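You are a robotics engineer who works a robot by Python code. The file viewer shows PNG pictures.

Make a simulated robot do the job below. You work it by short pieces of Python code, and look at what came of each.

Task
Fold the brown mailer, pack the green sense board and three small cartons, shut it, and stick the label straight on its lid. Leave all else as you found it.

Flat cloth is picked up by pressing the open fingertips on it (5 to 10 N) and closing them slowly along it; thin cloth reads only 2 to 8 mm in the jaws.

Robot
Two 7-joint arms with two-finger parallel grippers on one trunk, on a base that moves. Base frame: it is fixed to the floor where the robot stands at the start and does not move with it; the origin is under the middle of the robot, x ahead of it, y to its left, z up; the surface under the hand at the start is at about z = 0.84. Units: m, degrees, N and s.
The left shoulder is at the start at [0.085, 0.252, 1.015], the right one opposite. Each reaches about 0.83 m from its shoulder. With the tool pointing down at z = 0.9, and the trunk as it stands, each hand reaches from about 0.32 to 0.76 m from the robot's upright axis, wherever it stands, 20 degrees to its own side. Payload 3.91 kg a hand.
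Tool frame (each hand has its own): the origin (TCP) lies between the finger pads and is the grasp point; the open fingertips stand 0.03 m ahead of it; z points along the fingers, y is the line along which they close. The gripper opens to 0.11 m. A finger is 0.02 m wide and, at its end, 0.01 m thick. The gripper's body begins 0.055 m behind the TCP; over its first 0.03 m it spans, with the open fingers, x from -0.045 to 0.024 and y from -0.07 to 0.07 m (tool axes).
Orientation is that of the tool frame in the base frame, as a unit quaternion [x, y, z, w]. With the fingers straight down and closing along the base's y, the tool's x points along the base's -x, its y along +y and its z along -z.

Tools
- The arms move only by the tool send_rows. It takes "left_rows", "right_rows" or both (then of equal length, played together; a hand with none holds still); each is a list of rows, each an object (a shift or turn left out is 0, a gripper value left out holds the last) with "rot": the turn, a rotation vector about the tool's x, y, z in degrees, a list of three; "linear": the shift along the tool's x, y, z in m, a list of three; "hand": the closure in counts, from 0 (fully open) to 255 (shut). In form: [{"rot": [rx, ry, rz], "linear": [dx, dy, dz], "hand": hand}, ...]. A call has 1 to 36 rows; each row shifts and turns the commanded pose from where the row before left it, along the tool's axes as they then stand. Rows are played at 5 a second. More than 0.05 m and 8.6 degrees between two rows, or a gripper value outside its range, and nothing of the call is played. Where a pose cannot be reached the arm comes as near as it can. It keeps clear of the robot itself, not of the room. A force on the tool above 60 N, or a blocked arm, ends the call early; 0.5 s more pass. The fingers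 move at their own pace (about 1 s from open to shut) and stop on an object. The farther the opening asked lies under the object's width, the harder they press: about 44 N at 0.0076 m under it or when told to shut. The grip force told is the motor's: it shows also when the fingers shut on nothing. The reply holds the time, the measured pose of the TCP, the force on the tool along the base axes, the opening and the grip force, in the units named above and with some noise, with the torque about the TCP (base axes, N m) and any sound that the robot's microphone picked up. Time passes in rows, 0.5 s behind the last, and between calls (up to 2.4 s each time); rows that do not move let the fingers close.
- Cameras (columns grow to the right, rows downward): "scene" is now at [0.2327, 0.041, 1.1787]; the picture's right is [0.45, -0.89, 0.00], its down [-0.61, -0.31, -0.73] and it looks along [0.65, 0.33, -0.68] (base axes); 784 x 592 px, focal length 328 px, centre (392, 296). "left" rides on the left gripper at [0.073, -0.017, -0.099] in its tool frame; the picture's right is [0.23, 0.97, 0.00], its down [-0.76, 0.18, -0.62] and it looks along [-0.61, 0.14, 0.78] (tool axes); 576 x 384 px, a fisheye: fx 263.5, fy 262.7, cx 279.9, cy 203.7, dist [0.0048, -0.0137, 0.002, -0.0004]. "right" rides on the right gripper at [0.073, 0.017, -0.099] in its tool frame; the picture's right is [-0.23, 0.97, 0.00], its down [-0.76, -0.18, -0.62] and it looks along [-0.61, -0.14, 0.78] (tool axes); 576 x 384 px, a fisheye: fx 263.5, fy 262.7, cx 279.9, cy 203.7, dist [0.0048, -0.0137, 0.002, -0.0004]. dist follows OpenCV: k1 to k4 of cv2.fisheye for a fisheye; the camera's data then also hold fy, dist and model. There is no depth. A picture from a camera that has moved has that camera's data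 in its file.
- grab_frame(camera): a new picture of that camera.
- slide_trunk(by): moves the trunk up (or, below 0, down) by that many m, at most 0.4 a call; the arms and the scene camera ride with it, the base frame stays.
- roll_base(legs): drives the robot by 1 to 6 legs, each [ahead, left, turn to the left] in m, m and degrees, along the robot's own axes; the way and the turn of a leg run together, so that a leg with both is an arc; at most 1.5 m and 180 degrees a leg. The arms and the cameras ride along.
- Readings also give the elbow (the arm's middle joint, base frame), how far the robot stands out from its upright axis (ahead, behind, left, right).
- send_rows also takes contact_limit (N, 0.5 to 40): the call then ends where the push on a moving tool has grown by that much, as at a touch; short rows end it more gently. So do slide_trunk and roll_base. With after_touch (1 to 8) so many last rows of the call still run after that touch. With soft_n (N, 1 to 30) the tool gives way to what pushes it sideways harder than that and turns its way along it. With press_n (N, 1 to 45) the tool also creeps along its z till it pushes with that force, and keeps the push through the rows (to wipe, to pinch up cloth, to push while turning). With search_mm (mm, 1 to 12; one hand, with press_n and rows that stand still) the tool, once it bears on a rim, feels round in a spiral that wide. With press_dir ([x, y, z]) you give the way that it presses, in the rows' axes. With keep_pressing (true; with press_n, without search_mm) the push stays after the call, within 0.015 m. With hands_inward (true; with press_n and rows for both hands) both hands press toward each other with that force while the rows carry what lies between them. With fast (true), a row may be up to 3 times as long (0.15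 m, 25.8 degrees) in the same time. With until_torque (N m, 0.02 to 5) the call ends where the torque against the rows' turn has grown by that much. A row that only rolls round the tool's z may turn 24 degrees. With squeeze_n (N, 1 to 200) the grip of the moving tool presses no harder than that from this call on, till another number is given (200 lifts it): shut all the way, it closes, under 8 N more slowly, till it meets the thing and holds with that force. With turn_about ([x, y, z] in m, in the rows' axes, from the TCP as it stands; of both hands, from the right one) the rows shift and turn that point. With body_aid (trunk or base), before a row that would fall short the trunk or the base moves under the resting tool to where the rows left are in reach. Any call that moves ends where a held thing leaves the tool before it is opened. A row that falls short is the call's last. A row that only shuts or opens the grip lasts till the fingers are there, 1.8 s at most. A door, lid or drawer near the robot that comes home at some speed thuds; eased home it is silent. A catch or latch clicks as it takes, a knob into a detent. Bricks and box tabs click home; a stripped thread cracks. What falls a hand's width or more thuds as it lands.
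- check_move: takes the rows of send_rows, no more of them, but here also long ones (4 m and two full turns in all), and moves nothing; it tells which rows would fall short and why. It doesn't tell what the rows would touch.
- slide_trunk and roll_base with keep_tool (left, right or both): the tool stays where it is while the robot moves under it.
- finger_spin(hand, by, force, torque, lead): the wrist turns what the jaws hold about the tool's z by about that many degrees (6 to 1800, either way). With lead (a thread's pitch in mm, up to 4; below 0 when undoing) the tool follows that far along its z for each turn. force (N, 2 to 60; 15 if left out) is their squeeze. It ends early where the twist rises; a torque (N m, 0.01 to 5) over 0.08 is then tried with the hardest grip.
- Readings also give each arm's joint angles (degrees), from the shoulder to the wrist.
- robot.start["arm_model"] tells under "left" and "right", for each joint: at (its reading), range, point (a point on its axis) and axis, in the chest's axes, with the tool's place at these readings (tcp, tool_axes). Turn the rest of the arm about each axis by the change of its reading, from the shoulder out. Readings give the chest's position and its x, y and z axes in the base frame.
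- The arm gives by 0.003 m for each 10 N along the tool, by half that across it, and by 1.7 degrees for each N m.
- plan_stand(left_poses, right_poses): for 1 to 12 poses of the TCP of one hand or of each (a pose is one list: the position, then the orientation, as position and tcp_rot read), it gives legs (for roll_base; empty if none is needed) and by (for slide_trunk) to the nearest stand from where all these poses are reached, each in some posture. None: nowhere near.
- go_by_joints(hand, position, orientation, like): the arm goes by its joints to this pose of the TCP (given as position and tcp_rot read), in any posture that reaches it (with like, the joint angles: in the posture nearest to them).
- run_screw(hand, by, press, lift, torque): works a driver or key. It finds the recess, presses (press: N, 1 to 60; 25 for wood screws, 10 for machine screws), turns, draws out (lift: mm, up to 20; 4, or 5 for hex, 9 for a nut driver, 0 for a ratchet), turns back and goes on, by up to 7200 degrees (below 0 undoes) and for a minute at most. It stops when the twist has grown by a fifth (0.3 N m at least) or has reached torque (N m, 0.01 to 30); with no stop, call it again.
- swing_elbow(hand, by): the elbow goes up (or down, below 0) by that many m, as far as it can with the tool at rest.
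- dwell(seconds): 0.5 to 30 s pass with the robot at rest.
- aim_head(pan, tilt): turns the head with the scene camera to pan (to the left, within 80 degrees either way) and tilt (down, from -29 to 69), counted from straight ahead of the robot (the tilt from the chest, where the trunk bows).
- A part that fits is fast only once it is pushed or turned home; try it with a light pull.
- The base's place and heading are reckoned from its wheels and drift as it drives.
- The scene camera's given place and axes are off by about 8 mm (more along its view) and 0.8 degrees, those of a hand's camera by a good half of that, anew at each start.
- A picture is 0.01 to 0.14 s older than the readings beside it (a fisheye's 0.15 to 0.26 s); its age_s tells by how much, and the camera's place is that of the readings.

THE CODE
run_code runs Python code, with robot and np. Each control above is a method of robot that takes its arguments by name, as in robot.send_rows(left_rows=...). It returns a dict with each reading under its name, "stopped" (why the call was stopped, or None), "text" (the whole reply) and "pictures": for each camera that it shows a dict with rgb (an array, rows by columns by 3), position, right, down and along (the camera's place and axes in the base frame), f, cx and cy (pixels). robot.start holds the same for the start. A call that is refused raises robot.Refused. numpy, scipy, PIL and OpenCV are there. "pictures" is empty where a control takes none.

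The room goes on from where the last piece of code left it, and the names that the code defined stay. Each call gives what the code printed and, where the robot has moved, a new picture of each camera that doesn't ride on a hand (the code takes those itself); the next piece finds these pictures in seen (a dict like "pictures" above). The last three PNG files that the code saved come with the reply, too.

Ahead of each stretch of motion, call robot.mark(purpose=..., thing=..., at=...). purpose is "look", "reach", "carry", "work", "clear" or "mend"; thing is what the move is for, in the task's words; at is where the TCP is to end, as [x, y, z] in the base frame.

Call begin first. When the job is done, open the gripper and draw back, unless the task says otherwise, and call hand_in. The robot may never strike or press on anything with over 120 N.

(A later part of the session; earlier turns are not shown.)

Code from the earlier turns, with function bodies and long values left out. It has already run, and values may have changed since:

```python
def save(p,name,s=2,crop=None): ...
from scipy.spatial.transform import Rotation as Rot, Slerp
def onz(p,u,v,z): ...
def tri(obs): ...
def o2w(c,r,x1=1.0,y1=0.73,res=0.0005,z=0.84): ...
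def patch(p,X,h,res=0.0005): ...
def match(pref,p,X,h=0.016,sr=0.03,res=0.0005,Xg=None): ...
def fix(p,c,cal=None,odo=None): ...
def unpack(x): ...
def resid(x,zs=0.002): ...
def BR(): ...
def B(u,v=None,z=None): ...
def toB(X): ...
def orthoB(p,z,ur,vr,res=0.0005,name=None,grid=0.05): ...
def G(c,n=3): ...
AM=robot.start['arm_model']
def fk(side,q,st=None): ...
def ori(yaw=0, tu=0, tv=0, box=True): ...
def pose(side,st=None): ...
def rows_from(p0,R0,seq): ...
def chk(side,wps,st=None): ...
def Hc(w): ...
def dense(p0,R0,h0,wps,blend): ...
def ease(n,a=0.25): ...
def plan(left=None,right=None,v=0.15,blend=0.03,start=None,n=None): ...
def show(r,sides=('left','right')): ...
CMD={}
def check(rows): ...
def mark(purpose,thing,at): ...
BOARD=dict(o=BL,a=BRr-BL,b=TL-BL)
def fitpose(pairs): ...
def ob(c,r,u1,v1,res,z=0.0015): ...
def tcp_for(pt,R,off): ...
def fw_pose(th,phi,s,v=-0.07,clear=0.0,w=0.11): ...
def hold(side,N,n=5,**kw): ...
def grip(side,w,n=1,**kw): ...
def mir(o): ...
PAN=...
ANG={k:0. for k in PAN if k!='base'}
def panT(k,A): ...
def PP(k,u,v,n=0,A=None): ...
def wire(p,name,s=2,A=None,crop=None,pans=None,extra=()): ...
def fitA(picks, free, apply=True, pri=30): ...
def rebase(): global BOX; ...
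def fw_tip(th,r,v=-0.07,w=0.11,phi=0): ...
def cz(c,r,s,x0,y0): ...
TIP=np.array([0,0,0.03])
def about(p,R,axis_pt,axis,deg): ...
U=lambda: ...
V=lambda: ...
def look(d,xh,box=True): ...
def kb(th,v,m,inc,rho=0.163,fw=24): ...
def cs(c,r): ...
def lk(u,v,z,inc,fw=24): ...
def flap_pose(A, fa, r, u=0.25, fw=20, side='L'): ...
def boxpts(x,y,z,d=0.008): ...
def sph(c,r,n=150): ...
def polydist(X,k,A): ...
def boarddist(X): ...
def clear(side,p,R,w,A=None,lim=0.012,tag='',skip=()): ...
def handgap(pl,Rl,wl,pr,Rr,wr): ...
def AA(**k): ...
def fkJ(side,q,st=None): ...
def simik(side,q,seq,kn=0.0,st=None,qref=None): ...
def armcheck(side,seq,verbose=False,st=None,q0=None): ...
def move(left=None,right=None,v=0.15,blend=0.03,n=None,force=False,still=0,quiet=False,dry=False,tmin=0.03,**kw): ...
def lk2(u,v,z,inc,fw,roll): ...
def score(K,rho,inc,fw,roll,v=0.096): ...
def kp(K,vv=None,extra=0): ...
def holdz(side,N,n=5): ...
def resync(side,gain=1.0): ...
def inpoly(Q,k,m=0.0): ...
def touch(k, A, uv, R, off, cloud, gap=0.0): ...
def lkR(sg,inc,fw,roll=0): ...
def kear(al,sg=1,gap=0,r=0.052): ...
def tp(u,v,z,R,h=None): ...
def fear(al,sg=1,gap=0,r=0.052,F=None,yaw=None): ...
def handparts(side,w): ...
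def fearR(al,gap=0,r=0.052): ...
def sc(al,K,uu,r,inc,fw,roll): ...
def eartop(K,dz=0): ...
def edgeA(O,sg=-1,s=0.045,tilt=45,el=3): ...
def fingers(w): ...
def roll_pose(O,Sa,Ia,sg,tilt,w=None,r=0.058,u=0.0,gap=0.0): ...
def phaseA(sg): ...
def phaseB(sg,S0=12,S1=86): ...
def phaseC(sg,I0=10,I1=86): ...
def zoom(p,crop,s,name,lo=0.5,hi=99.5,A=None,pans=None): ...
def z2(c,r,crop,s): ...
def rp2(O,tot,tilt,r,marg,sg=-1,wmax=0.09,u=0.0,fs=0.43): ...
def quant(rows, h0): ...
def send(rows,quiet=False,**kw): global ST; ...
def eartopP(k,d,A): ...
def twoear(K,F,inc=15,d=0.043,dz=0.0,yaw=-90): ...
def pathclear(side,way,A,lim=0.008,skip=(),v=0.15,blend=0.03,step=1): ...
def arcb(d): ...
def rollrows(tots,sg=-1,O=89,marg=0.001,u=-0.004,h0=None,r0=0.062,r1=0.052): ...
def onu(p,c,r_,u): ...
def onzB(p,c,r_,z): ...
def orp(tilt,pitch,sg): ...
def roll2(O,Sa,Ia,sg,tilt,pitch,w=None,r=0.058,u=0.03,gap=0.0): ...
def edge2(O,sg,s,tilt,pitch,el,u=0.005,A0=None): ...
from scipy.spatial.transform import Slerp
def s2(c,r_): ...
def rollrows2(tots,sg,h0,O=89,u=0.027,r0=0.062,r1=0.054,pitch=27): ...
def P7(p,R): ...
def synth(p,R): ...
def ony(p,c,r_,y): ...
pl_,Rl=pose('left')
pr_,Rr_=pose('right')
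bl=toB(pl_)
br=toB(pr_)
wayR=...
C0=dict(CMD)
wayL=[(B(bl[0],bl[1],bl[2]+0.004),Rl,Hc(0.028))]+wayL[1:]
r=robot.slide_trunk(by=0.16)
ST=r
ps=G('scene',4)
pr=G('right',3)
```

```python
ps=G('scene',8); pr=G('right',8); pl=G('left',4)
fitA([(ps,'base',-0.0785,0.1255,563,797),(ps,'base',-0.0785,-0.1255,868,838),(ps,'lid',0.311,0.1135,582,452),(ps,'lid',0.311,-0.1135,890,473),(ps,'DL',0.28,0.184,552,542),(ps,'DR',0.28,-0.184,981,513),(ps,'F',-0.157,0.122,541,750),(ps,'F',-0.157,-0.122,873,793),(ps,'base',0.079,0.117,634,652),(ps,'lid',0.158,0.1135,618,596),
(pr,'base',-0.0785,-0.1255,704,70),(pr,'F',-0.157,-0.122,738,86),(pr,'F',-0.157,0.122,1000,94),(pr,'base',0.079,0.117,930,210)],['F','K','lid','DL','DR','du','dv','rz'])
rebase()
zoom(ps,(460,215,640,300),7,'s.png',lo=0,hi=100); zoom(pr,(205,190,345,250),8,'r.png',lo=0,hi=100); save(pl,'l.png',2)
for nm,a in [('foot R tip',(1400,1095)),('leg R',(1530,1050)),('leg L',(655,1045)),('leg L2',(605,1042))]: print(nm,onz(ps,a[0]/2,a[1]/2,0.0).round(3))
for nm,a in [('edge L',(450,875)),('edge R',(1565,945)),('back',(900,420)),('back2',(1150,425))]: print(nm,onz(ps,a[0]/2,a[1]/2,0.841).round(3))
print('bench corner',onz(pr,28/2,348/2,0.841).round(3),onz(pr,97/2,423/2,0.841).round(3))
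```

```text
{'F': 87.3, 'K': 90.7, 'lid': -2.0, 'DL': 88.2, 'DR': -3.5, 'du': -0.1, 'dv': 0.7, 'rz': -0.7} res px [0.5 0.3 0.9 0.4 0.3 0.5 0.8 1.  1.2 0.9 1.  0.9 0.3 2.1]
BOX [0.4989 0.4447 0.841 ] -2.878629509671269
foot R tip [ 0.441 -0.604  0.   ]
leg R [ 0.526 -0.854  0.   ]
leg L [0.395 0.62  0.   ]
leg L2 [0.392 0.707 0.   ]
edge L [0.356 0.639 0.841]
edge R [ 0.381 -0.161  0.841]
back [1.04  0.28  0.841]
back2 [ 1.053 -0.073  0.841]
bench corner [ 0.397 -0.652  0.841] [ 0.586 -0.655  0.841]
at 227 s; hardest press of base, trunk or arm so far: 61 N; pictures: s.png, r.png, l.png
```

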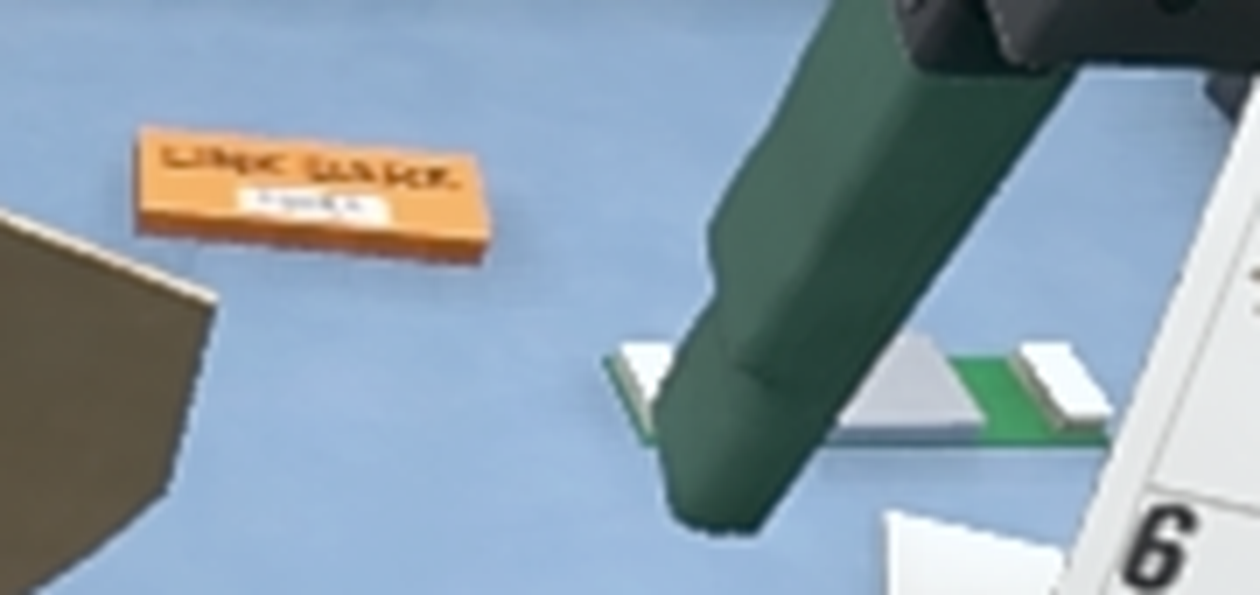

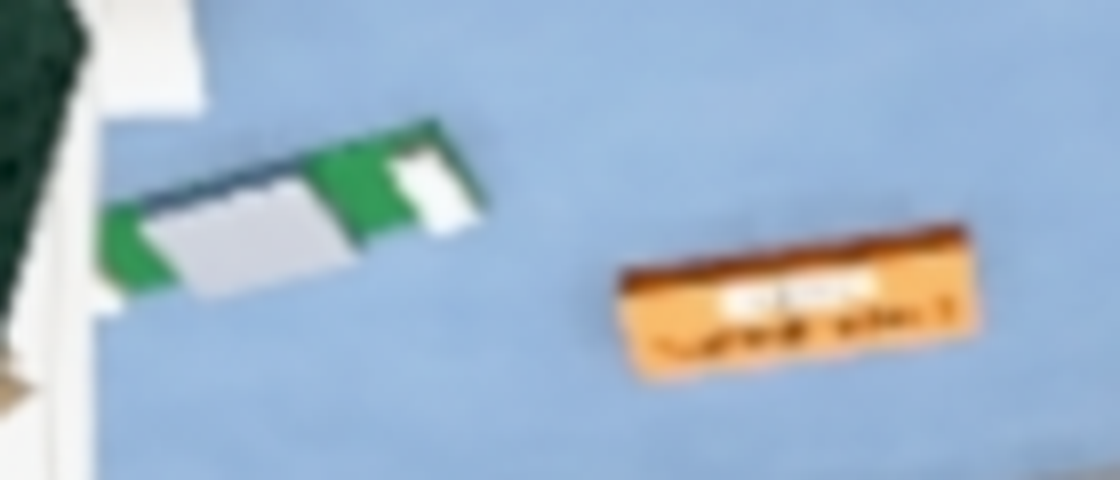

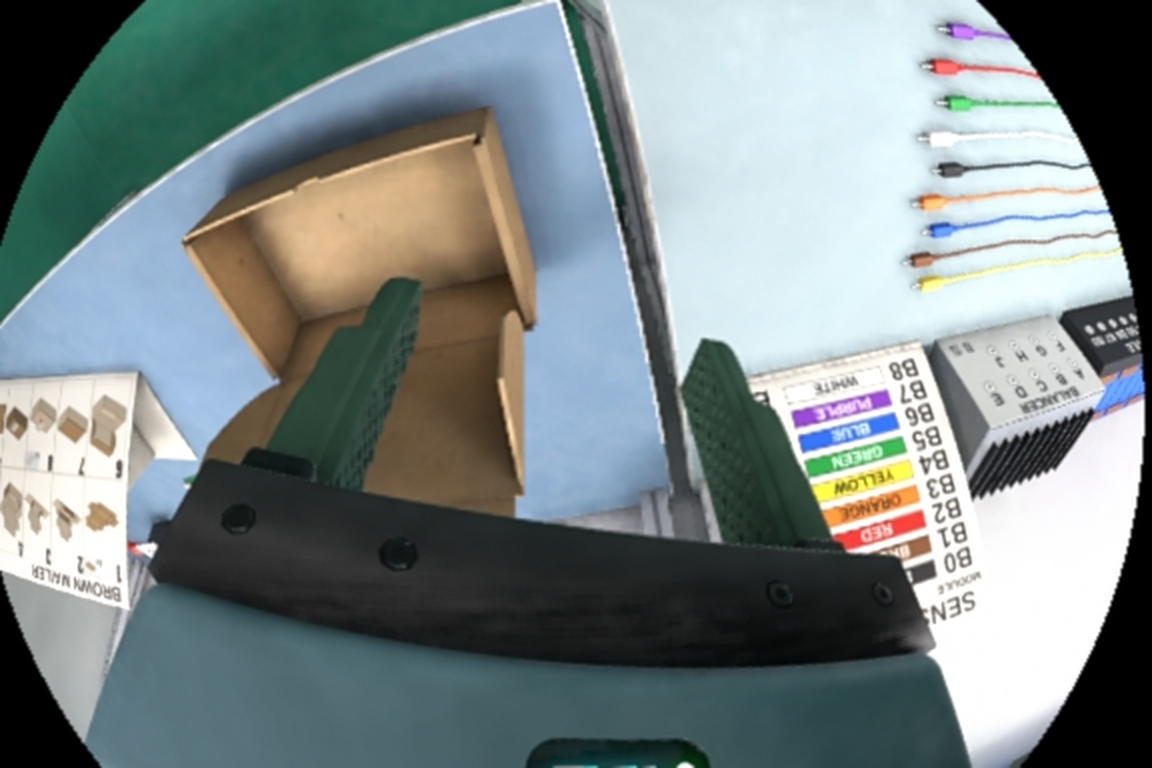

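```python
def zz(c,r_,x0,y0,s): return x0+(c+.5)/s-.5,y0+(r_+.5)/s-.5
S_=lambda c,r_: (ps,*zz(c,r_,460,215,7)); R_=lambda c,r_:(pr,*zz(c,r_,205,190,8))
for nm,a,b in [('top back L',(140,128),(982,335)),('top back R',(477,157),(643,382)),('top front R',(490,240),(620,292)),('top front L',(138,210),(968,246)),('bot front L',(137,233),(965,222)),('bot front R',(483,264),(620,270))]:
    X,e=tri([S_(*a),R_(*b)]); print(nm,X.round(3),np.round(e,4),onz(*S_(*a),0.841 if 'bot' in nm else 0.855).round(3),onz(*R_(*b),0.841 if 'bot' in nm else 0.855).round(3))
for nm,a in [('LB',(605,358)),('LF',(645,446)),('RF',(1112,446)),('can RF top',(985,424)),('can RF bot',(985,440)),('can RB top',(935,335))]: print(nm,onz(*S_(*a),0.852 if 'top' in nm else 0.842).round(3))
for nm,a in [('LF',(435,120)),('LB',(487,205)),('can LF top',(302,177)),('can LB top',(360,258)),('can RF top',(140,220)),('can RB top',(208,300))]: print(nm,onz(*R_(*a),0.852 if 'top' in nm else 0.842).round(3))
print('plate corner',onz(*S_(888,512),0.843).round(3),onz(*R_(205,110),0.843).round(3))
print(BOARD if 'BOARD' in globals() else None)
print('red',onz(pl,133/2,548/2,0.85).round(3),'white',onz(pl,148/2,551/2,0.85).round(3),'dark',onz(pl,152/2,522/2,0.841).round(3))
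```

```text
top back L [0.924 0.207 0.847] [0.0013 0.0013] [0.91  0.21  0.855] [0.915 0.207 0.855]
top back R [0.921 0.084 0.843] [0.0012 0.0012] [0.901 0.091 0.855] [0.906 0.087 0.855]
top front R [0.867 0.09  0.844] [0.0003 0.0003] [0.852 0.096 0.855] [0.851 0.093 0.855]
top front L [0.891 0.208 0.833] [0.0004 0.0004] [0.86  0.215 0.855] [0.862 0.209 0.855]
bot front L [0.881 0.209 0.83 ] [0.0005 0.0005] [0.865 0.212 0.841] [0.867 0.209 0.841]
bot front R [0.863 0.091 0.836] [0.0002 0.0002] [0.857 0.093 0.841] [0.857 0.092 0.841]
LB [0.807 0.063 0.842]
LF [0.763 0.06  0.842]
RF [ 0.775 -0.088  0.842]
can RF top [ 0.771 -0.043  0.852]
can RF bot [ 0.775 -0.048  0.842]
can RB top [ 0.815 -0.042  0.852]
LF [0.765 0.057 0.842]
LB [0.809 0.06  0.842]
can LF top [0.767 0.012 0.852]
can LB top [0.812 0.015 0.852]
can RF top [ 0.772 -0.046  0.852]
can RB top [ 0.819 -0.042  0.852]
plate corner [ 0.737 -0.006  0.843] [ 0.738 -0.009  0.843]
{'o': array([0.5561, 0.045 , 0.841 ]), 'a': array([-0.1176, -0.4053,  0.    ]), 'b': array([ 0.1395, -0.0394,  0.2632])}
red [ 0.967 -0.507  0.85 ] white [ 0.983 -0.46   0.85 ] dark [ 0.885 -0.32   0.841]
at 227 s; hardest press of base, trunk or arm so far: 61 N; pictures: none, as the robot has not moved
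```

```python
print(np.array(AM['left']['range']),np.array(AM['right']['range']))
def basepose(st=None):
    st=st or ST; return np.array(st['robot x, y, heading'])
def fakest(x,y,th,st=None,dz=0.0):
    st=st or ST; b=basepose(st); Q0=Rot.from_euler('z',b[2],degrees=True); Q=Rot.from_euler('z',th,degrees=True)
    pc=Q.apply(Q0.inv().apply(np.array(st['chest position'])-[b[0],b[1],0]))+[x,y,dz]
    ax=(Q*Q0.inv()).apply(np.array(st['chest axes']))
    o=dict(st); o['chest position']=pc; o['chest axes']=ax; o['robot x, y, heading']=[x,y,th]
    for s in('left','right'):
        p,R=pose(s,st); o[s+'_position']=(Q*Q0.inv()).apply(p-[b[0],b[1],0])+[x,y,dz]; o[s+'_tcp_rot']=(Q*Q0.inv()*R).as_quat()
    return o
def line(a,b,n=8):
    sl=Slerp([0,1],Rot.concatenate([a[1],b[1]])); return [(a[0]+(b[0]-a[0])*f,sl(f)) for f in np.linspace(0,1,n+1)[1:]]
def lidpts():
    return np.array([PP(k,u,v) for k in('lid','T') for u in np.linspace(PAN[k][3][0][0],max(a[0] for a in PAN[k][3]),6) for v in np.linspace(-.11,.11,12)]+[PP(k,*a) for k in('DL','DR') for a in PAN[k][3]])
def armclear(pts):
    f=np.linspace(0,1,12)[:,None]; X=np.concatenate([pts[3]+(pts[5]-pts[3])*f,pts[1]+(pts[3]-pts[1])*f]); rad=np.concatenate([np.interp(f[:,0],[0,0.4,0.55,0.8,1],[0.06,0.05,0.075,0.07,0.06]),np.full(12,0.06)])
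    Lp=lidpts(); dl=(np.linalg.norm(X[:,None]-Lp[None],axis=2).min(1)-rad).min(); db=min(boarddist(x[None])-r for x,r in zip(X,rad))
    return round(db,3),round(dl,3)
def tour(side,st,poses,n=6,show_=True):
    q=np.array(st[side+'_joint angles']); cur=pose(side,st); res=[]
    for nm,w in poses:
        o=simik(side,q,line(cur,w,n),st=st); q=o[-1][0]; cur=w; cl=np.array([armclear(a[1]) for a in o]).min(0)
        res.append((nm,q,o[-1][1][3],o[-1][2],cl))
        if show_: print('  ',nm,q.round(0),'elb',o[-1][1][3].round(2),'err %.3f'%max(a[2] for a in o),'board,lid',cl)
    return res
RA=ori(-90-4.4,0,0,False); RB=ori(-90+4.3,0,0,False); Rbox=ori(-90)
pA=np.array([0.884,0.151,0.873]); pB=np.array([0.793,-0.015,0.872])
for bx in [(0.24,-0.03,-15),(0.25,-0.10,-15),(0.25,-0.10,-25),(0.25,-0.10,0)]:
    print(bx); st=fakest(*bx)
    tour('left',st,[('upA',(np.array([0.8,0.15,1.05]),RA)),('A',(pA,RA)),('mid',(np.array([0.62,0.17,1.0]),RA)),('front',(B(-0.02,-0.06,0.14),Rbox)),('box',(B(-0.0,-0.02,0.036),Rbox)),('front',(B(-0.02,-0.06,0.14),Rbox)),('mid',(np.array([0.62,0.15,1.0]),RB)),('upB',(pB+[0.01,0.04,0.08],RB)),('B',(pB,RB))])
```

```text
[[ -66.  170.]
 [ -23.  147.]
 [-147.  147.]
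 [   2.  144.]
 [-164.  164.]
 [-115.  115.]
 [-172.  172.]] [[ -66.  170.]
 [ -23.  147.]
 [-147.  147.]
 [   2.  144.]
 [-164.  164.]
 [-115.  115.]
 [-172.  172.]]
(0.24, -0.03, -15)
   upA [  99.   54.  -62.  103.   86. -109.  -33.] elb [0.63 0.39 1.14] err 0.000 board,lid [ 0.163 -0.054]
   A [ 88.  44. -69.  77.  72. -89. -50.] elb [0.64 0.34 1.08] err 0.000 board,lid [ 0.149 -0.058]
   mid [ 88.  72. -61. 143.  90. -99. -11.] elb [0.56 0.47 1.14] err 0.000 board,lid [ 0.104 -0.055]
   front [ 144.  142. -102.  143.   82. -115.  -76.] elb [0.22 0.47 1.05] err 0.060 board,lid [ 0.17  -0.045]
   box [ 137.  146. -121.  138.   65.  -95.  -81.] elb [0.19 0.46 1.05] err 0.033 board,lid [0.318 0.022]
   front [ 144.  142. -101.  143.   82. -115.  -76.] elb [0.22 0.47 1.05] err 0.040 board,lid [0.318 0.026]
   mid [ 161.   59. -142.  142.   99.  -68.   -1.] elb [0.57 0.43 1.3 ] err 0.062 board,lid [ 0.124 -0.046]
   upB [ 136.   30. -131.   95.  110.  -62.  -18.] elb [0.67 0.27 1.28] err 0.000 board,lid [0.034 0.053]
   B [ 126.   22. -132.   89.  106.  -54.  -13.] elb [0.69 0.22 1.23] err 0.000 board,lid [0.01  0.072]
(0.25, -0.1, -15)
   upA [  97.   65.  -59.  106.   88. -108.  -41.] elb [0.6  0.37 1.15] err 0.000 board,lid [ 0.154 -0.054]
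   A [ 85.  53. -67.  80.  74. -87. -55.] elb [0.63 0.32 1.09] err 0.000 board,lid [ 0.144 -0.051]
   mid [ 141.   87. -117.  136.   93.  -91.  -31.] elb [0.5  0.44 1.19] err 0.041 board,lid [ 0.104 -0.054]
   front [110. 143. -90. 139.  91. -89. -81.] elb [0.19 0.41 1.14] err 0.056 board,lid [ 0.179 -0.046]
   box [ 115.  140. -113.  127.   75.  -75.  -88.] elb [0.2  0.42 1.15] err 0.000 board,lid [0.282 0.022]
   front [ 96. 146. -89. 140.  93. -74. -85.] elb [0.17 0.4  1.21] err 0.004 board,lid [0.282 0.026]
   mid [ 169.   83. -146.  144.   94.  -85.  -13.] elb [0.5  0.43 1.21] err 0.051 board,lid [ 0.123 -0.037]
   upB [ 140.   40. -135.  103.  107.  -61.  -21.] elb [0.66 0.26 1.28] err 0.000 board,lid [0.034 0.029]
   B [ 130.   32. -136.   99.  102.  -52.  -14.] elb [0.69 0.21 1.25] err 0.000 board,lid [0.008 0.093]
(0.25, -0.1, -25)
   upA [  92.   84.  -57.  114.   93. -102.  -40.] elb [0.6  0.38 1.17] err 0.000 board,lid [ 0.125 -0.035]
   A [ 79.  72. -67.  91.  80. -81. -51.] elb [0.64 0.34 1.12] err 0.000 board,lid [ 0.148 -0.044]
   mid [ 131.  108. -102.  143.   92.  -98.  -34.] elb [0.48 0.43 1.16] err 0.040 board,lid [ 0.104 -0.047]
   front [ 128.  143.  -91.  142.   89. -105.  -70.] elb [0.28 0.41 1.16] err 0.117 board,lid [ 0.186 -0.036]
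   box [  75.  142. -114.  125.   91.  -35.  -92.] elb [0.32 0.4  1.32] err 0.123 board,lid [ 0.243 -0.043]
   front [  34.  147. -102.  136.  155.  -11. -144.] elb [0.44 0.32 1.43] err 0.034 board,lid [0.243 0.026]
   mid [ 168.  109. -134.  143.   89. -109.  -20.] elb [0.51 0.41 1.09] err 0.089 board,lid [ 0.12  -0.039]
   upB [ 147.   57. -141.  113.  100.  -65.  -16.] elb [0.68 0.28 1.27] err 0.015 board,lid [ 0.034 -0.044]
   B [ 134.   48. -141.  109.   94.  -53.   -7.] elb [0.71 0.22 1.24] err 0.000 board,lid [0.016 0.085]
(0.25, -0.1, 0)
   upA [ 104.   39.  -66.   89.   83. -108.  -47.] elb [0.58 0.34 1.15] err 0.000 board,lid [ 0.156 -0.052]
   A [ 93.  26. -73.  58.  71. -88. -65.] elb [0.6  0.28 1.08] err 0.000 board,lid [ 0.137 -0.052]
   mid [  91.   62.  -64.  132.   88. -102.  -27.] elb [0.48 0.44 1.13] err 0.000 board,lid [ 0.104 -0.051]
   front [ 82. 120. -72. 138.  93. -74. -73.] elb [0.19 0.46 1.26] err 0.000 board,lid [ 0.178 -0.012]
   box [ 77. 109. -86. 125.  82. -59. -75.] elb [0.24 0.48 1.23] err 0.000 board,lid [0.341 0.022]
   front [ 83. 120. -72. 138.  93. -74. -73.] elb [0.19 0.46 1.26] err 0.000 board,lid [0.341 0.026]
   mid [  88.   58.  -60.  132.   87. -105.  -15.] elb [0.49 0.42 1.11] err 0.000 board,lid [ 0.124 -0.014]
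   upB [  95.   23.  -69.   84.   72. -101.  -30.] elb [0.61 0.26 1.09] err 0.000 board,lid [ 0.03  -0.049]
   B [ 88.  18. -74.  80.  66. -94. -28.] elb [0.61 0.23 1.05] err 0.000 board,lid [ 0.004 -0.02 ]
at 227 s; hardest press of base, trunk or arm so far: 61 N; pictures: none, as the robot has not moved
```

```python
def swing(side,q,st,dz):
    q=np.array(q,float); p,R,pts,J=fkJ(side,q,st); w=(p,Rot.from_matrix(R)); z0=pts[3][2]; rng=np.array(AM[side]['range'])
    for i in range(200):
        p,R,pts,J=fkJ(side,q,st)
        if (pts[3][2]-z0-dz)*np.sign(dz)>=0: break
        n=np.linalg.svd(J)[2][-1]; g=fkJ(side,q+n*0.5,st)[2][3][2]-pts[3][2]
        if abs(g)<2e-5: break
        q2=q+n*2*np.sign(g*dz)
        if (q2>rng[:,1]).any() or (q2<rng[:,0]).any(): break
        q=simik(side,q2,[w],st=st)[0][0]
    return q
def tour2(side,st,q,cur,poses,n=6):
    for nm,w in poses:
        o=simik(side,q,line(cur,w,n),st=st); q=o[-1][0]; cur=w; cl=np.array([armclear(a[1]) for a in o]).min(0)
        print('  ',nm,q.round(0),'elb',o[-1][1][3].round(2),'err %.3f'%max(a[2] for a in o),'board,lid',cl)
    return q
RBt=Rot.from_euler('x',-20,degrees=True)*RB; pBt=tcp_for([0.793,-0.015,0.846],RBt,TIP)
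for bx in [(0.22,-0.10,0),(0.22,-0.14,0),(0.22,-0.06,0),(0.22,-0.12,-5)]:
    print(bx); st=fakest(*bx); up=(pA+[-0.02,0,0.09],RA)
    q=simik('left',st['left_joint angles'],line(pose('left',st),up,10),st=st)[-1][0]; q=swing('left',q,st,0.17); print('   up',q.round(0),fkJ('left',q,st)[2][3].round(3))
    tour2('left',st,q,up,[('A',(pA,RA)),('lift',(pA+[-0.03,0,0.08],RA)),('mid',(np.array([0.62,0.15,0.99]),RA)),('mid2',(np.array([0.51,0.27,0.99]),RA)),('front',(B(-0.01,0.0,0.135),Rbox)),('box',(B(-0.0,0.0,0.036),Rbox)),('front',(B(-0.01,0,0.135),Rbox)),('mid2',(np.array([0.51,0.27,0.99]),RA)),('mid',(np.array([0.66,0.15,0.99]),RB)),('upB',(pBt+[0.01,0.05,0.07],RBt)),('B',(pBt,RBt))])
```

```text
(0.22, -0.1, 0)
   up [ 133.   16. -147.   58.  139.  -64.  -75.] [0.588 0.229 1.269]
   A [ 118.   11. -146.   42.  139.  -62.  -80.] elb [0.61 0.2  1.19] err 0.000 board,lid [0.106 0.075]
   lift [ 133.   17. -147.   62.  137.  -61.  -73.] elb [0.59 0.24 1.27] err 0.000 board,lid [0.11  0.075]
   mid [ 159.   42. -147.  126.  108.  -55.  -33.] elb [0.47 0.36 1.35] err 0.000 board,lid [0.098 0.065]
   mid2 [ 169.   94. -145.  143.   89.  -94.  -44.] elb [0.29 0.49 1.16] err 0.000 board,lid [0.144 0.032]
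   front [ 165.  120. -125.  122.   76. -113.  -85.] elb [0.2  0.45 1.05] err 0.000 board,lid [0.291 0.025]
   box [ 163.  122. -140.  118.   66.  -98.  -88.] elb [0.19 0.44 1.04] err 0.000 board,lid [0.366 0.022]
   front [ 165.  120. -125.  122.   76. -113.  -85.] elb [0.2  0.45 1.05] err 0.000 board,lid [0.366 0.024]
   mid2 [ 170.   94. -145.  143.   89.  -94.  -44.] elb [0.29 0.49 1.16] err 0.000 board,lid [0.267 0.025]
   mid [ 148.   45. -135.  117.  105.  -64.  -27.] elb [0.49 0.37 1.31] err 0.000 board,lid [0.107 0.023]
   upB [ 124.   29. -119.   79.  122.  -56.  -49.] elb [0.58 0.29 1.22] err 0.000 board,lid [0.078 0.026]
   B [ 117.   22. -121.   76.  119.  -48.  -45.] elb [0.59 0.25 1.19] err 0.000 board,lid [0.043 0.022]
(0.22, -0.14, 0)
   up [ 133.   20. -146.   58.  136.  -65.  -78.] [0.583 0.213 1.264]
   A [ 118.   15. -144.   41.  137.  -63.  -83.] elb [0.6  0.19 1.18] err 0.000 board,lid [0.098 0.089]
   lift [ 133.   21. -147.   62.  136.  -62.  -76.] elb [0.58 0.22 1.27] err 0.000 board,lid [0.102 0.088]
   mid [ 159.   51. -147.  126.  104.  -61.  -38.] elb [0.45 0.36 1.32] err 0.000 board,lid [0.098 0.06 ]
   mid2 [ 169.  104. -140.  139.   87. -102.  -54.] elb [0.26 0.44 1.12] err 0.000 board,lid [0.144 0.036]
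   front [ 164.  119. -123.  115.   75. -112.  -93.] elb [0.2  0.42 1.06] err 0.000 board,lid [0.291 0.025]
   box [ 163.  122. -138.  110.   67.  -97.  -95.] elb [0.19 0.41 1.04] err 0.000 board,lid [0.355 0.022]
   front [ 164.  119. -123.  115.   75. -112.  -93.] elb [0.2  0.42 1.06] err 0.000 board,lid [0.355 0.024]
   mid2 [ 169.  104. -140.  139.   87. -103.  -54.] elb [0.26 0.44 1.12] err 0.000 board,lid [0.267 0.025]
   mid [ 150.   51. -138.  117.  104.  -66.  -33.] elb [0.47 0.36 1.3 ] err 0.000 board,lid [0.107 0.027]
   upB [ 125.   33. -121.   80.  124.  -57.  -54.] elb [0.56 0.28 1.23] err 0.000 board,lid [0.078 0.039]
   B [ 118.   26. -123.   78.  121.  -48.  -50.] elb [0.58 0.24 1.19] err 0.000 board,lid [0.039 0.037]
(0.22, -0.06, 0)
   up [ 133.   11. -147.   57.  140.  -64.  -72.] [0.593 0.244 1.269]
   A [ 118.    7. -146.   41.  140.  -62.  -77.] elb [0.61 0.22 1.19] err 0.000 board,lid [0.113 0.06 ]
   lift [ 133.   12. -147.   62.  139.  -61.  -70.] elb [0.59 0.25 1.27] err 0.000 board,lid [0.117 0.06 ]
   mid [ 159.   32. -147.  126.  113.  -49.  -29.] elb [0.49 0.35 1.37] err 0.000 board,lid [0.098 0.072]
   mid2 [ 167.   80. -147.  143.   92.  -82.  -36.] elb [0.34 0.52 1.22] err 0.012 board,lid [0.144 0.028]
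   front [ 166.  119. -128.  129.   78. -112.  -77.] elb [0.21 0.5  1.05] err 0.005 board,lid [0.291 0.023]
   box [ 163.  121. -144.  124.   66.  -97.  -80.] elb [0.19 0.49 1.04] err 0.000 board,lid [0.379 0.022]
   front [ 165.  119. -128.  129.   78. -112.  -77.] elb [0.21 0.5  1.05] err 0.000 board,lid [0.379 0.024]
   mid2 [ 166.   80. -146.  142.   93.  -81.  -36.] elb [0.34 0.52 1.23] err 0.017 board,lid [0.264 0.018]
   mid [ 146.   39. -132.  117.  107.  -62.  -22.] elb [0.51 0.39 1.31] err 0.000 board,lid [0.107 0.021]
   upB [ 123.   24. -118.   78.  121.  -56.  -45.] elb [0.59 0.31 1.22] err 0.000 board,lid [0.078 0.018]
   B [ 116.   17. -120.   74.  118.  -48.  -42.] elb [0.6  0.26 1.18] err 0.000 board,lid [0.045 0.012]
(0.22, -0.12, -5)
   up [ 136.   27. -146.   67.  132.  -62.  -72.] [0.596 0.239 1.278]
   A [ 122.   23. -145.   54.  133.  -58.  -76.] elb [0.62 0.22 1.21] err 0.000 board,lid [0.115 0.074]
   lift [ 137.   28. -147.   70.  130.  -60.  -70.] elb [0.59 0.25 1.28] err 0.000 board,lid [0.118 0.076]
   mid [ 161.   58. -147.  131.  100.  -65.  -31.] elb [0.47 0.39 1.3 ] err 0.000 board,lid [0.098 0.045]
   mid2 [ 170.  114. -136.  143.   85. -111.  -52.] elb [0.28 0.44 1.07] err 0.005 board,lid [0.144 0.026]
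   front [ 156.  126. -113.  120.   75. -114.  -92.] elb [0.2  0.42 1.05] err 0.000 board,lid [0.291 0.025]
   box [ 156.  129. -129.  116.   65.  -99.  -94.] elb [0.19 0.41 1.03] err 0.000 board,lid [0.34  0.022]
   front [ 156.  126. -113.  120.   75. -114.  -92.] elb [0.2  0.42 1.05] err 0.000 board,lid [0.34  0.024]
   mid2 [ 169.  112. -136.  141.   85. -110.  -53.] elb [0.28 0.45 1.08] err 0.014 board,lid [0.268 0.025]
   mid [ 153.   57. -139.  122.  102.  -68.  -27.] elb [0.49 0.38 1.29] err 0.000 board,lid [0.107 0.016]
   upB [ 127.   39. -124.   86.  121.  -54.  -49.] elb [0.58 0.29 1.23] err 0.000 board,lid [0.078 0.033]
   B [ 120.   32. -125.   84.  118.  -45.  -44.] elb [0.61 0.26 1.2 ] err 0.000 board,lid [0.044 0.03 ]
at 227 s; hardest press of base, trunk or arm so far: 61 N; pictures: none, as the robot has not moved
```

```python
mark('reach','orange small carton',(0.64,0.13,1.158))
r=robot.roll_base(legs=[[0.05,-0.38,0],[0.17,-0.107,0]]); ST=r; print(r['text']); resync('left'); resync('right')
ps=G('scene',6); pr=G('right',6); pl=G('left',6)
save(ps,'s.png',2); save(pr,'r.png',2); save(pl,'l.png',2)
```

```text
time_s: 233.0
left_position: [0.6341, 0.1399, 1.1596]
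left_tcp_rot: [0.224, 0.971, 0.021, 0.086]
left_force: [-0.3, 0.5, -0.2]
left_torque: [0.01, -0.01, 0.01]
left_width: 0.0792
left_grip_force: 0.0
left_joint angles: [111.0, 53.8, -55.5, 120.3, 97.1, -115.1, 39.2]
left_elbow: [0.4842, 0.379, 1.1921]
right_position: [0.6128, -0.277, 1.1906]
right_tcp_rot: [0.013, 0.996, -0.004, 0.091]
right_force: [-0.3, -0.3, 0.4]
right_torque: [-0.01, 0.01, 0.01]
right_width: 0.0797
right_grip_force: 0.1
right_joint angles: [121.3, 35.5, -61.6, 119.2, -76.8, 115.1, -91.4]
right_elbow: [0.5614, -0.5507, 1.2386]
trunk travel left (down, up): [-0.438, 0.076]
robot x, y, heading: [0.2222, -0.1302, 1.3]
stands out: [0.452, 0.28, 0.582, 0.498]
chest position: [0.2559, -0.1309, 1.186]
chest axes: [[0.925, 0.014, -0.3796], [-0.0153, 0.9999, -0.0002], [0.3796, 0.006, 0.9251]]
head pan, tilt: [4.9, 44.9]
hardest press of base, trunk or arm so far: 61 N
stops so far: 2, the hardest at 63 N
at 233 s; hardest press of base, trunk or arm so far: 61 N; pictures: scene, s.png, r.png, l.png
```

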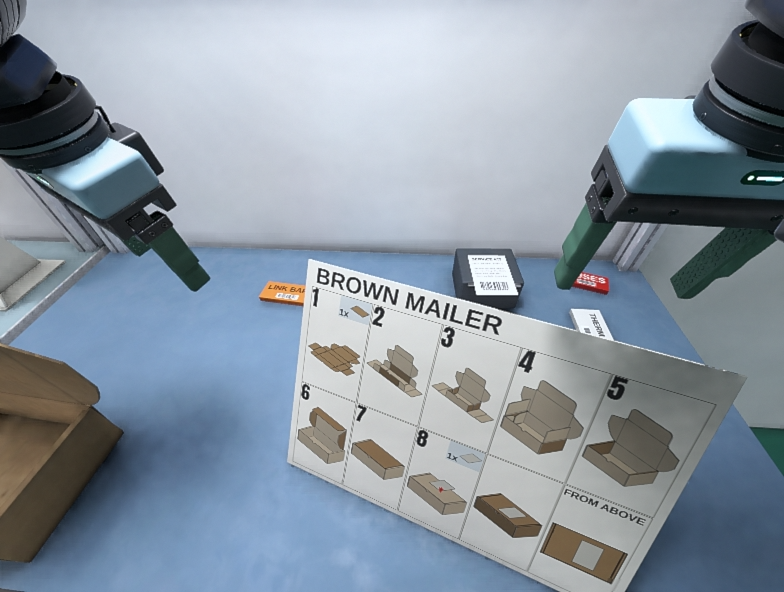

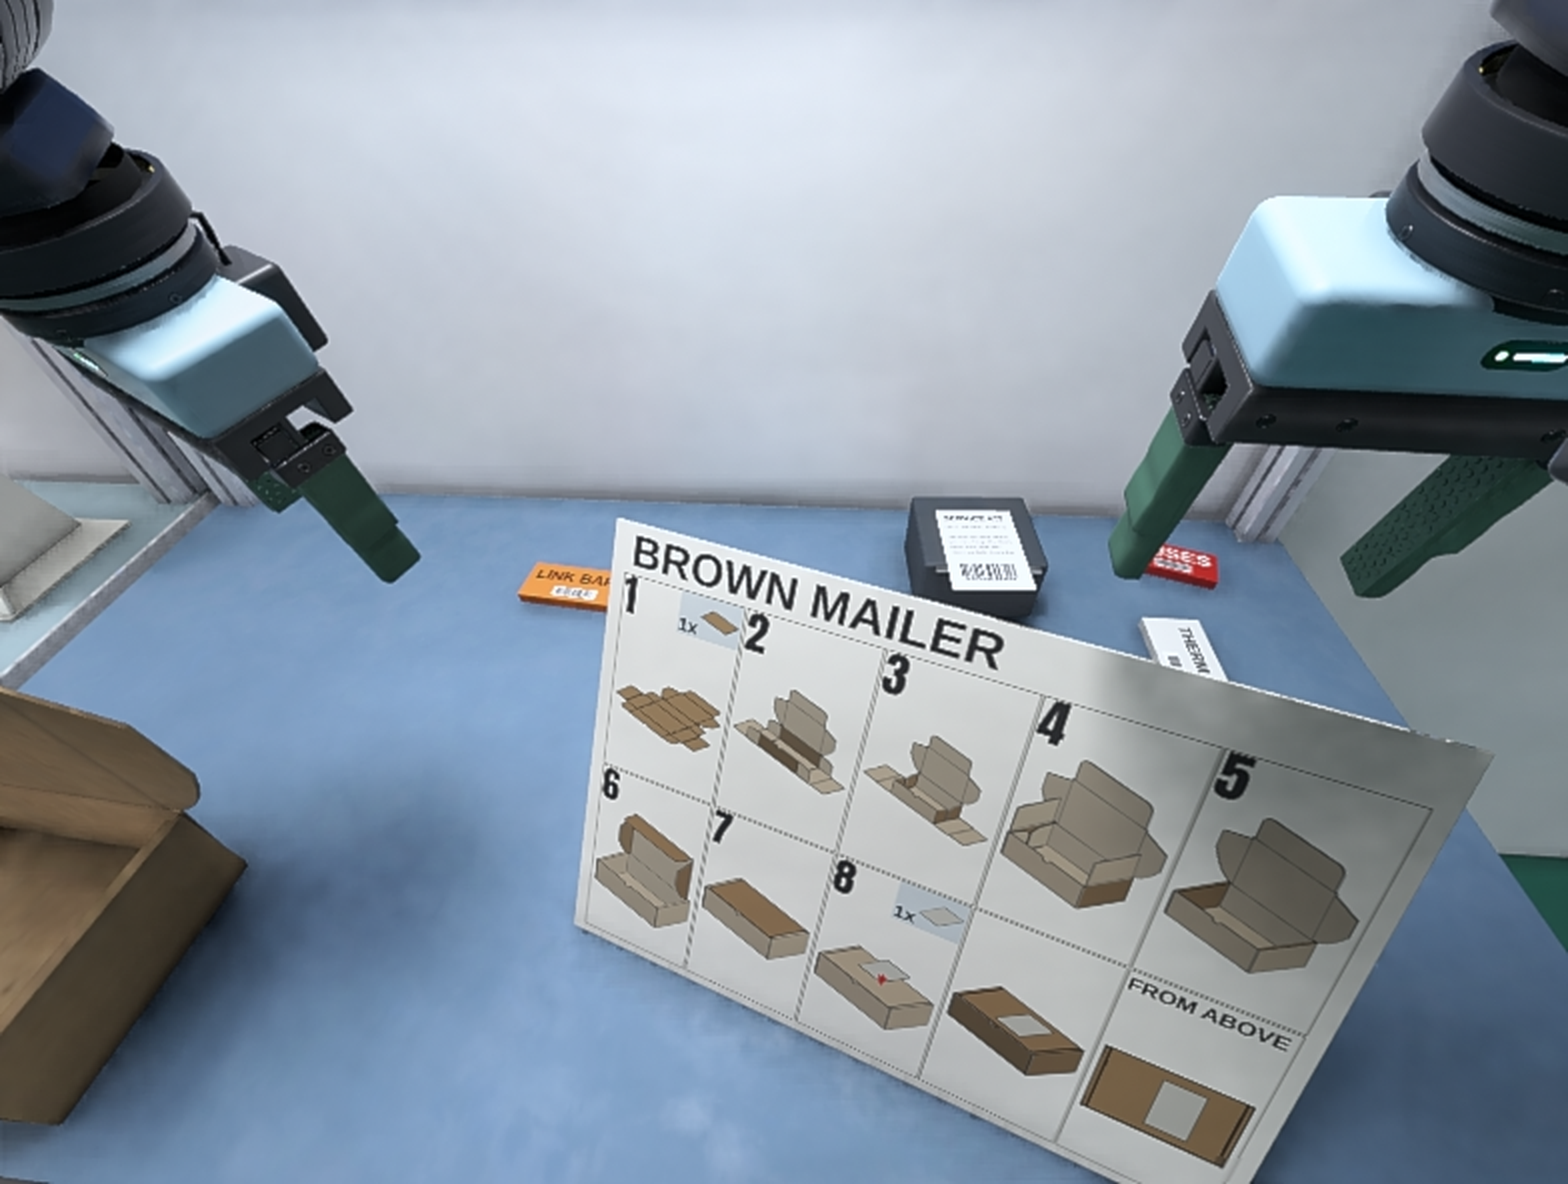

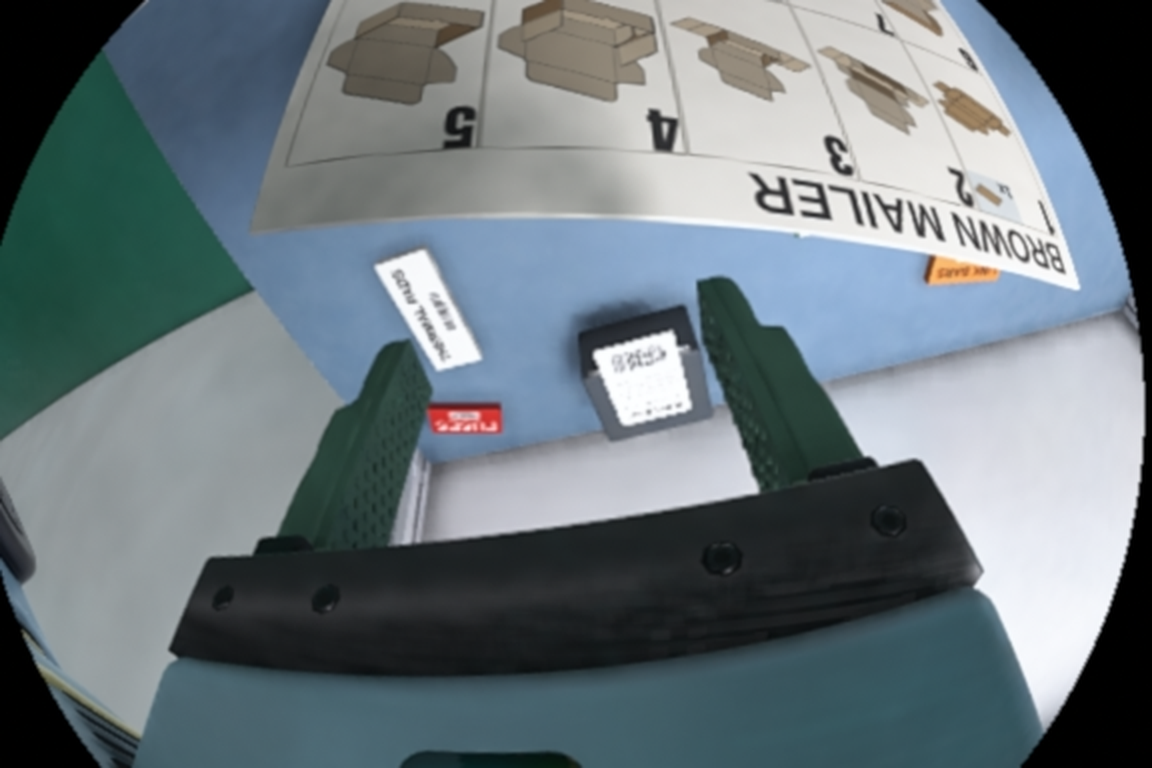

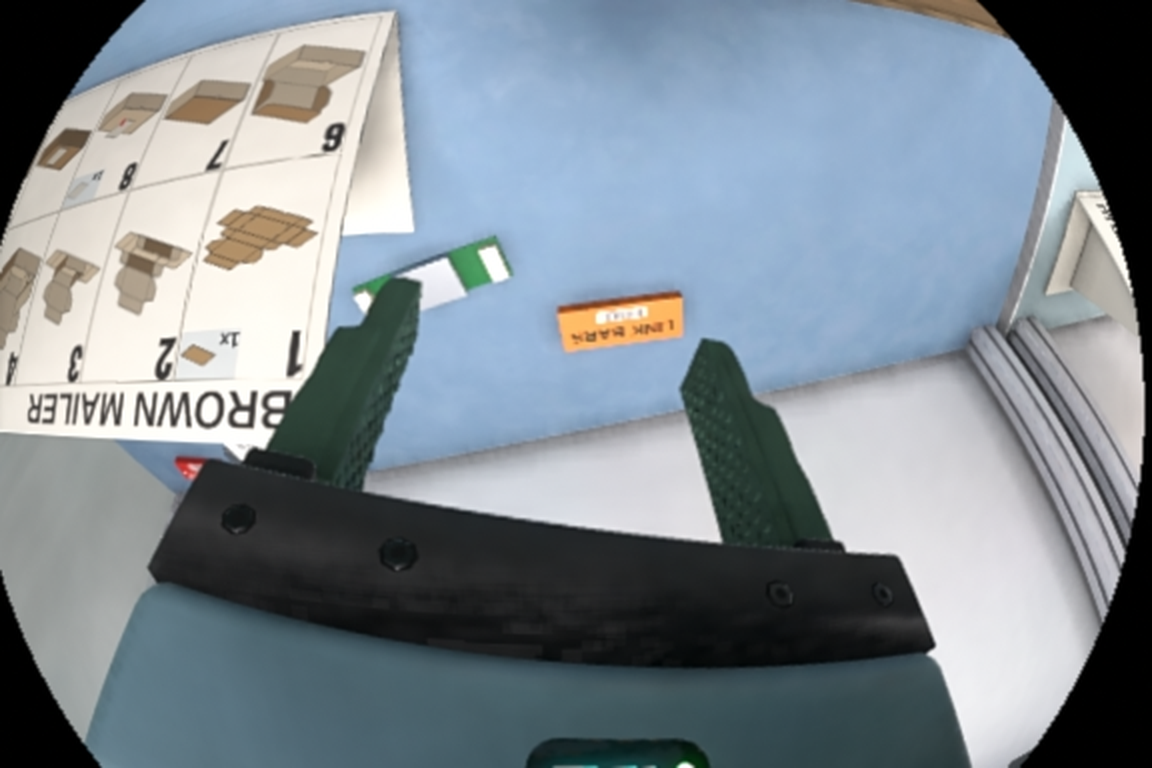

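```python
ps=G('scene',12); pr=G('right',12); pl=G('left',12)
PS1,PR1,PL1=ps,pr,pl
save(ps,'s.png',7,crop=(440,235,630,350)); save(pr,'r.png',7,crop=(175,115,365,230)); save(pl,'l.png',7,crop=(165,105,355,190))
```

```text
at 233 s; hardest press of base, trunk or arm so far: 61 N; pictures: s.png, r.png, l.png
```

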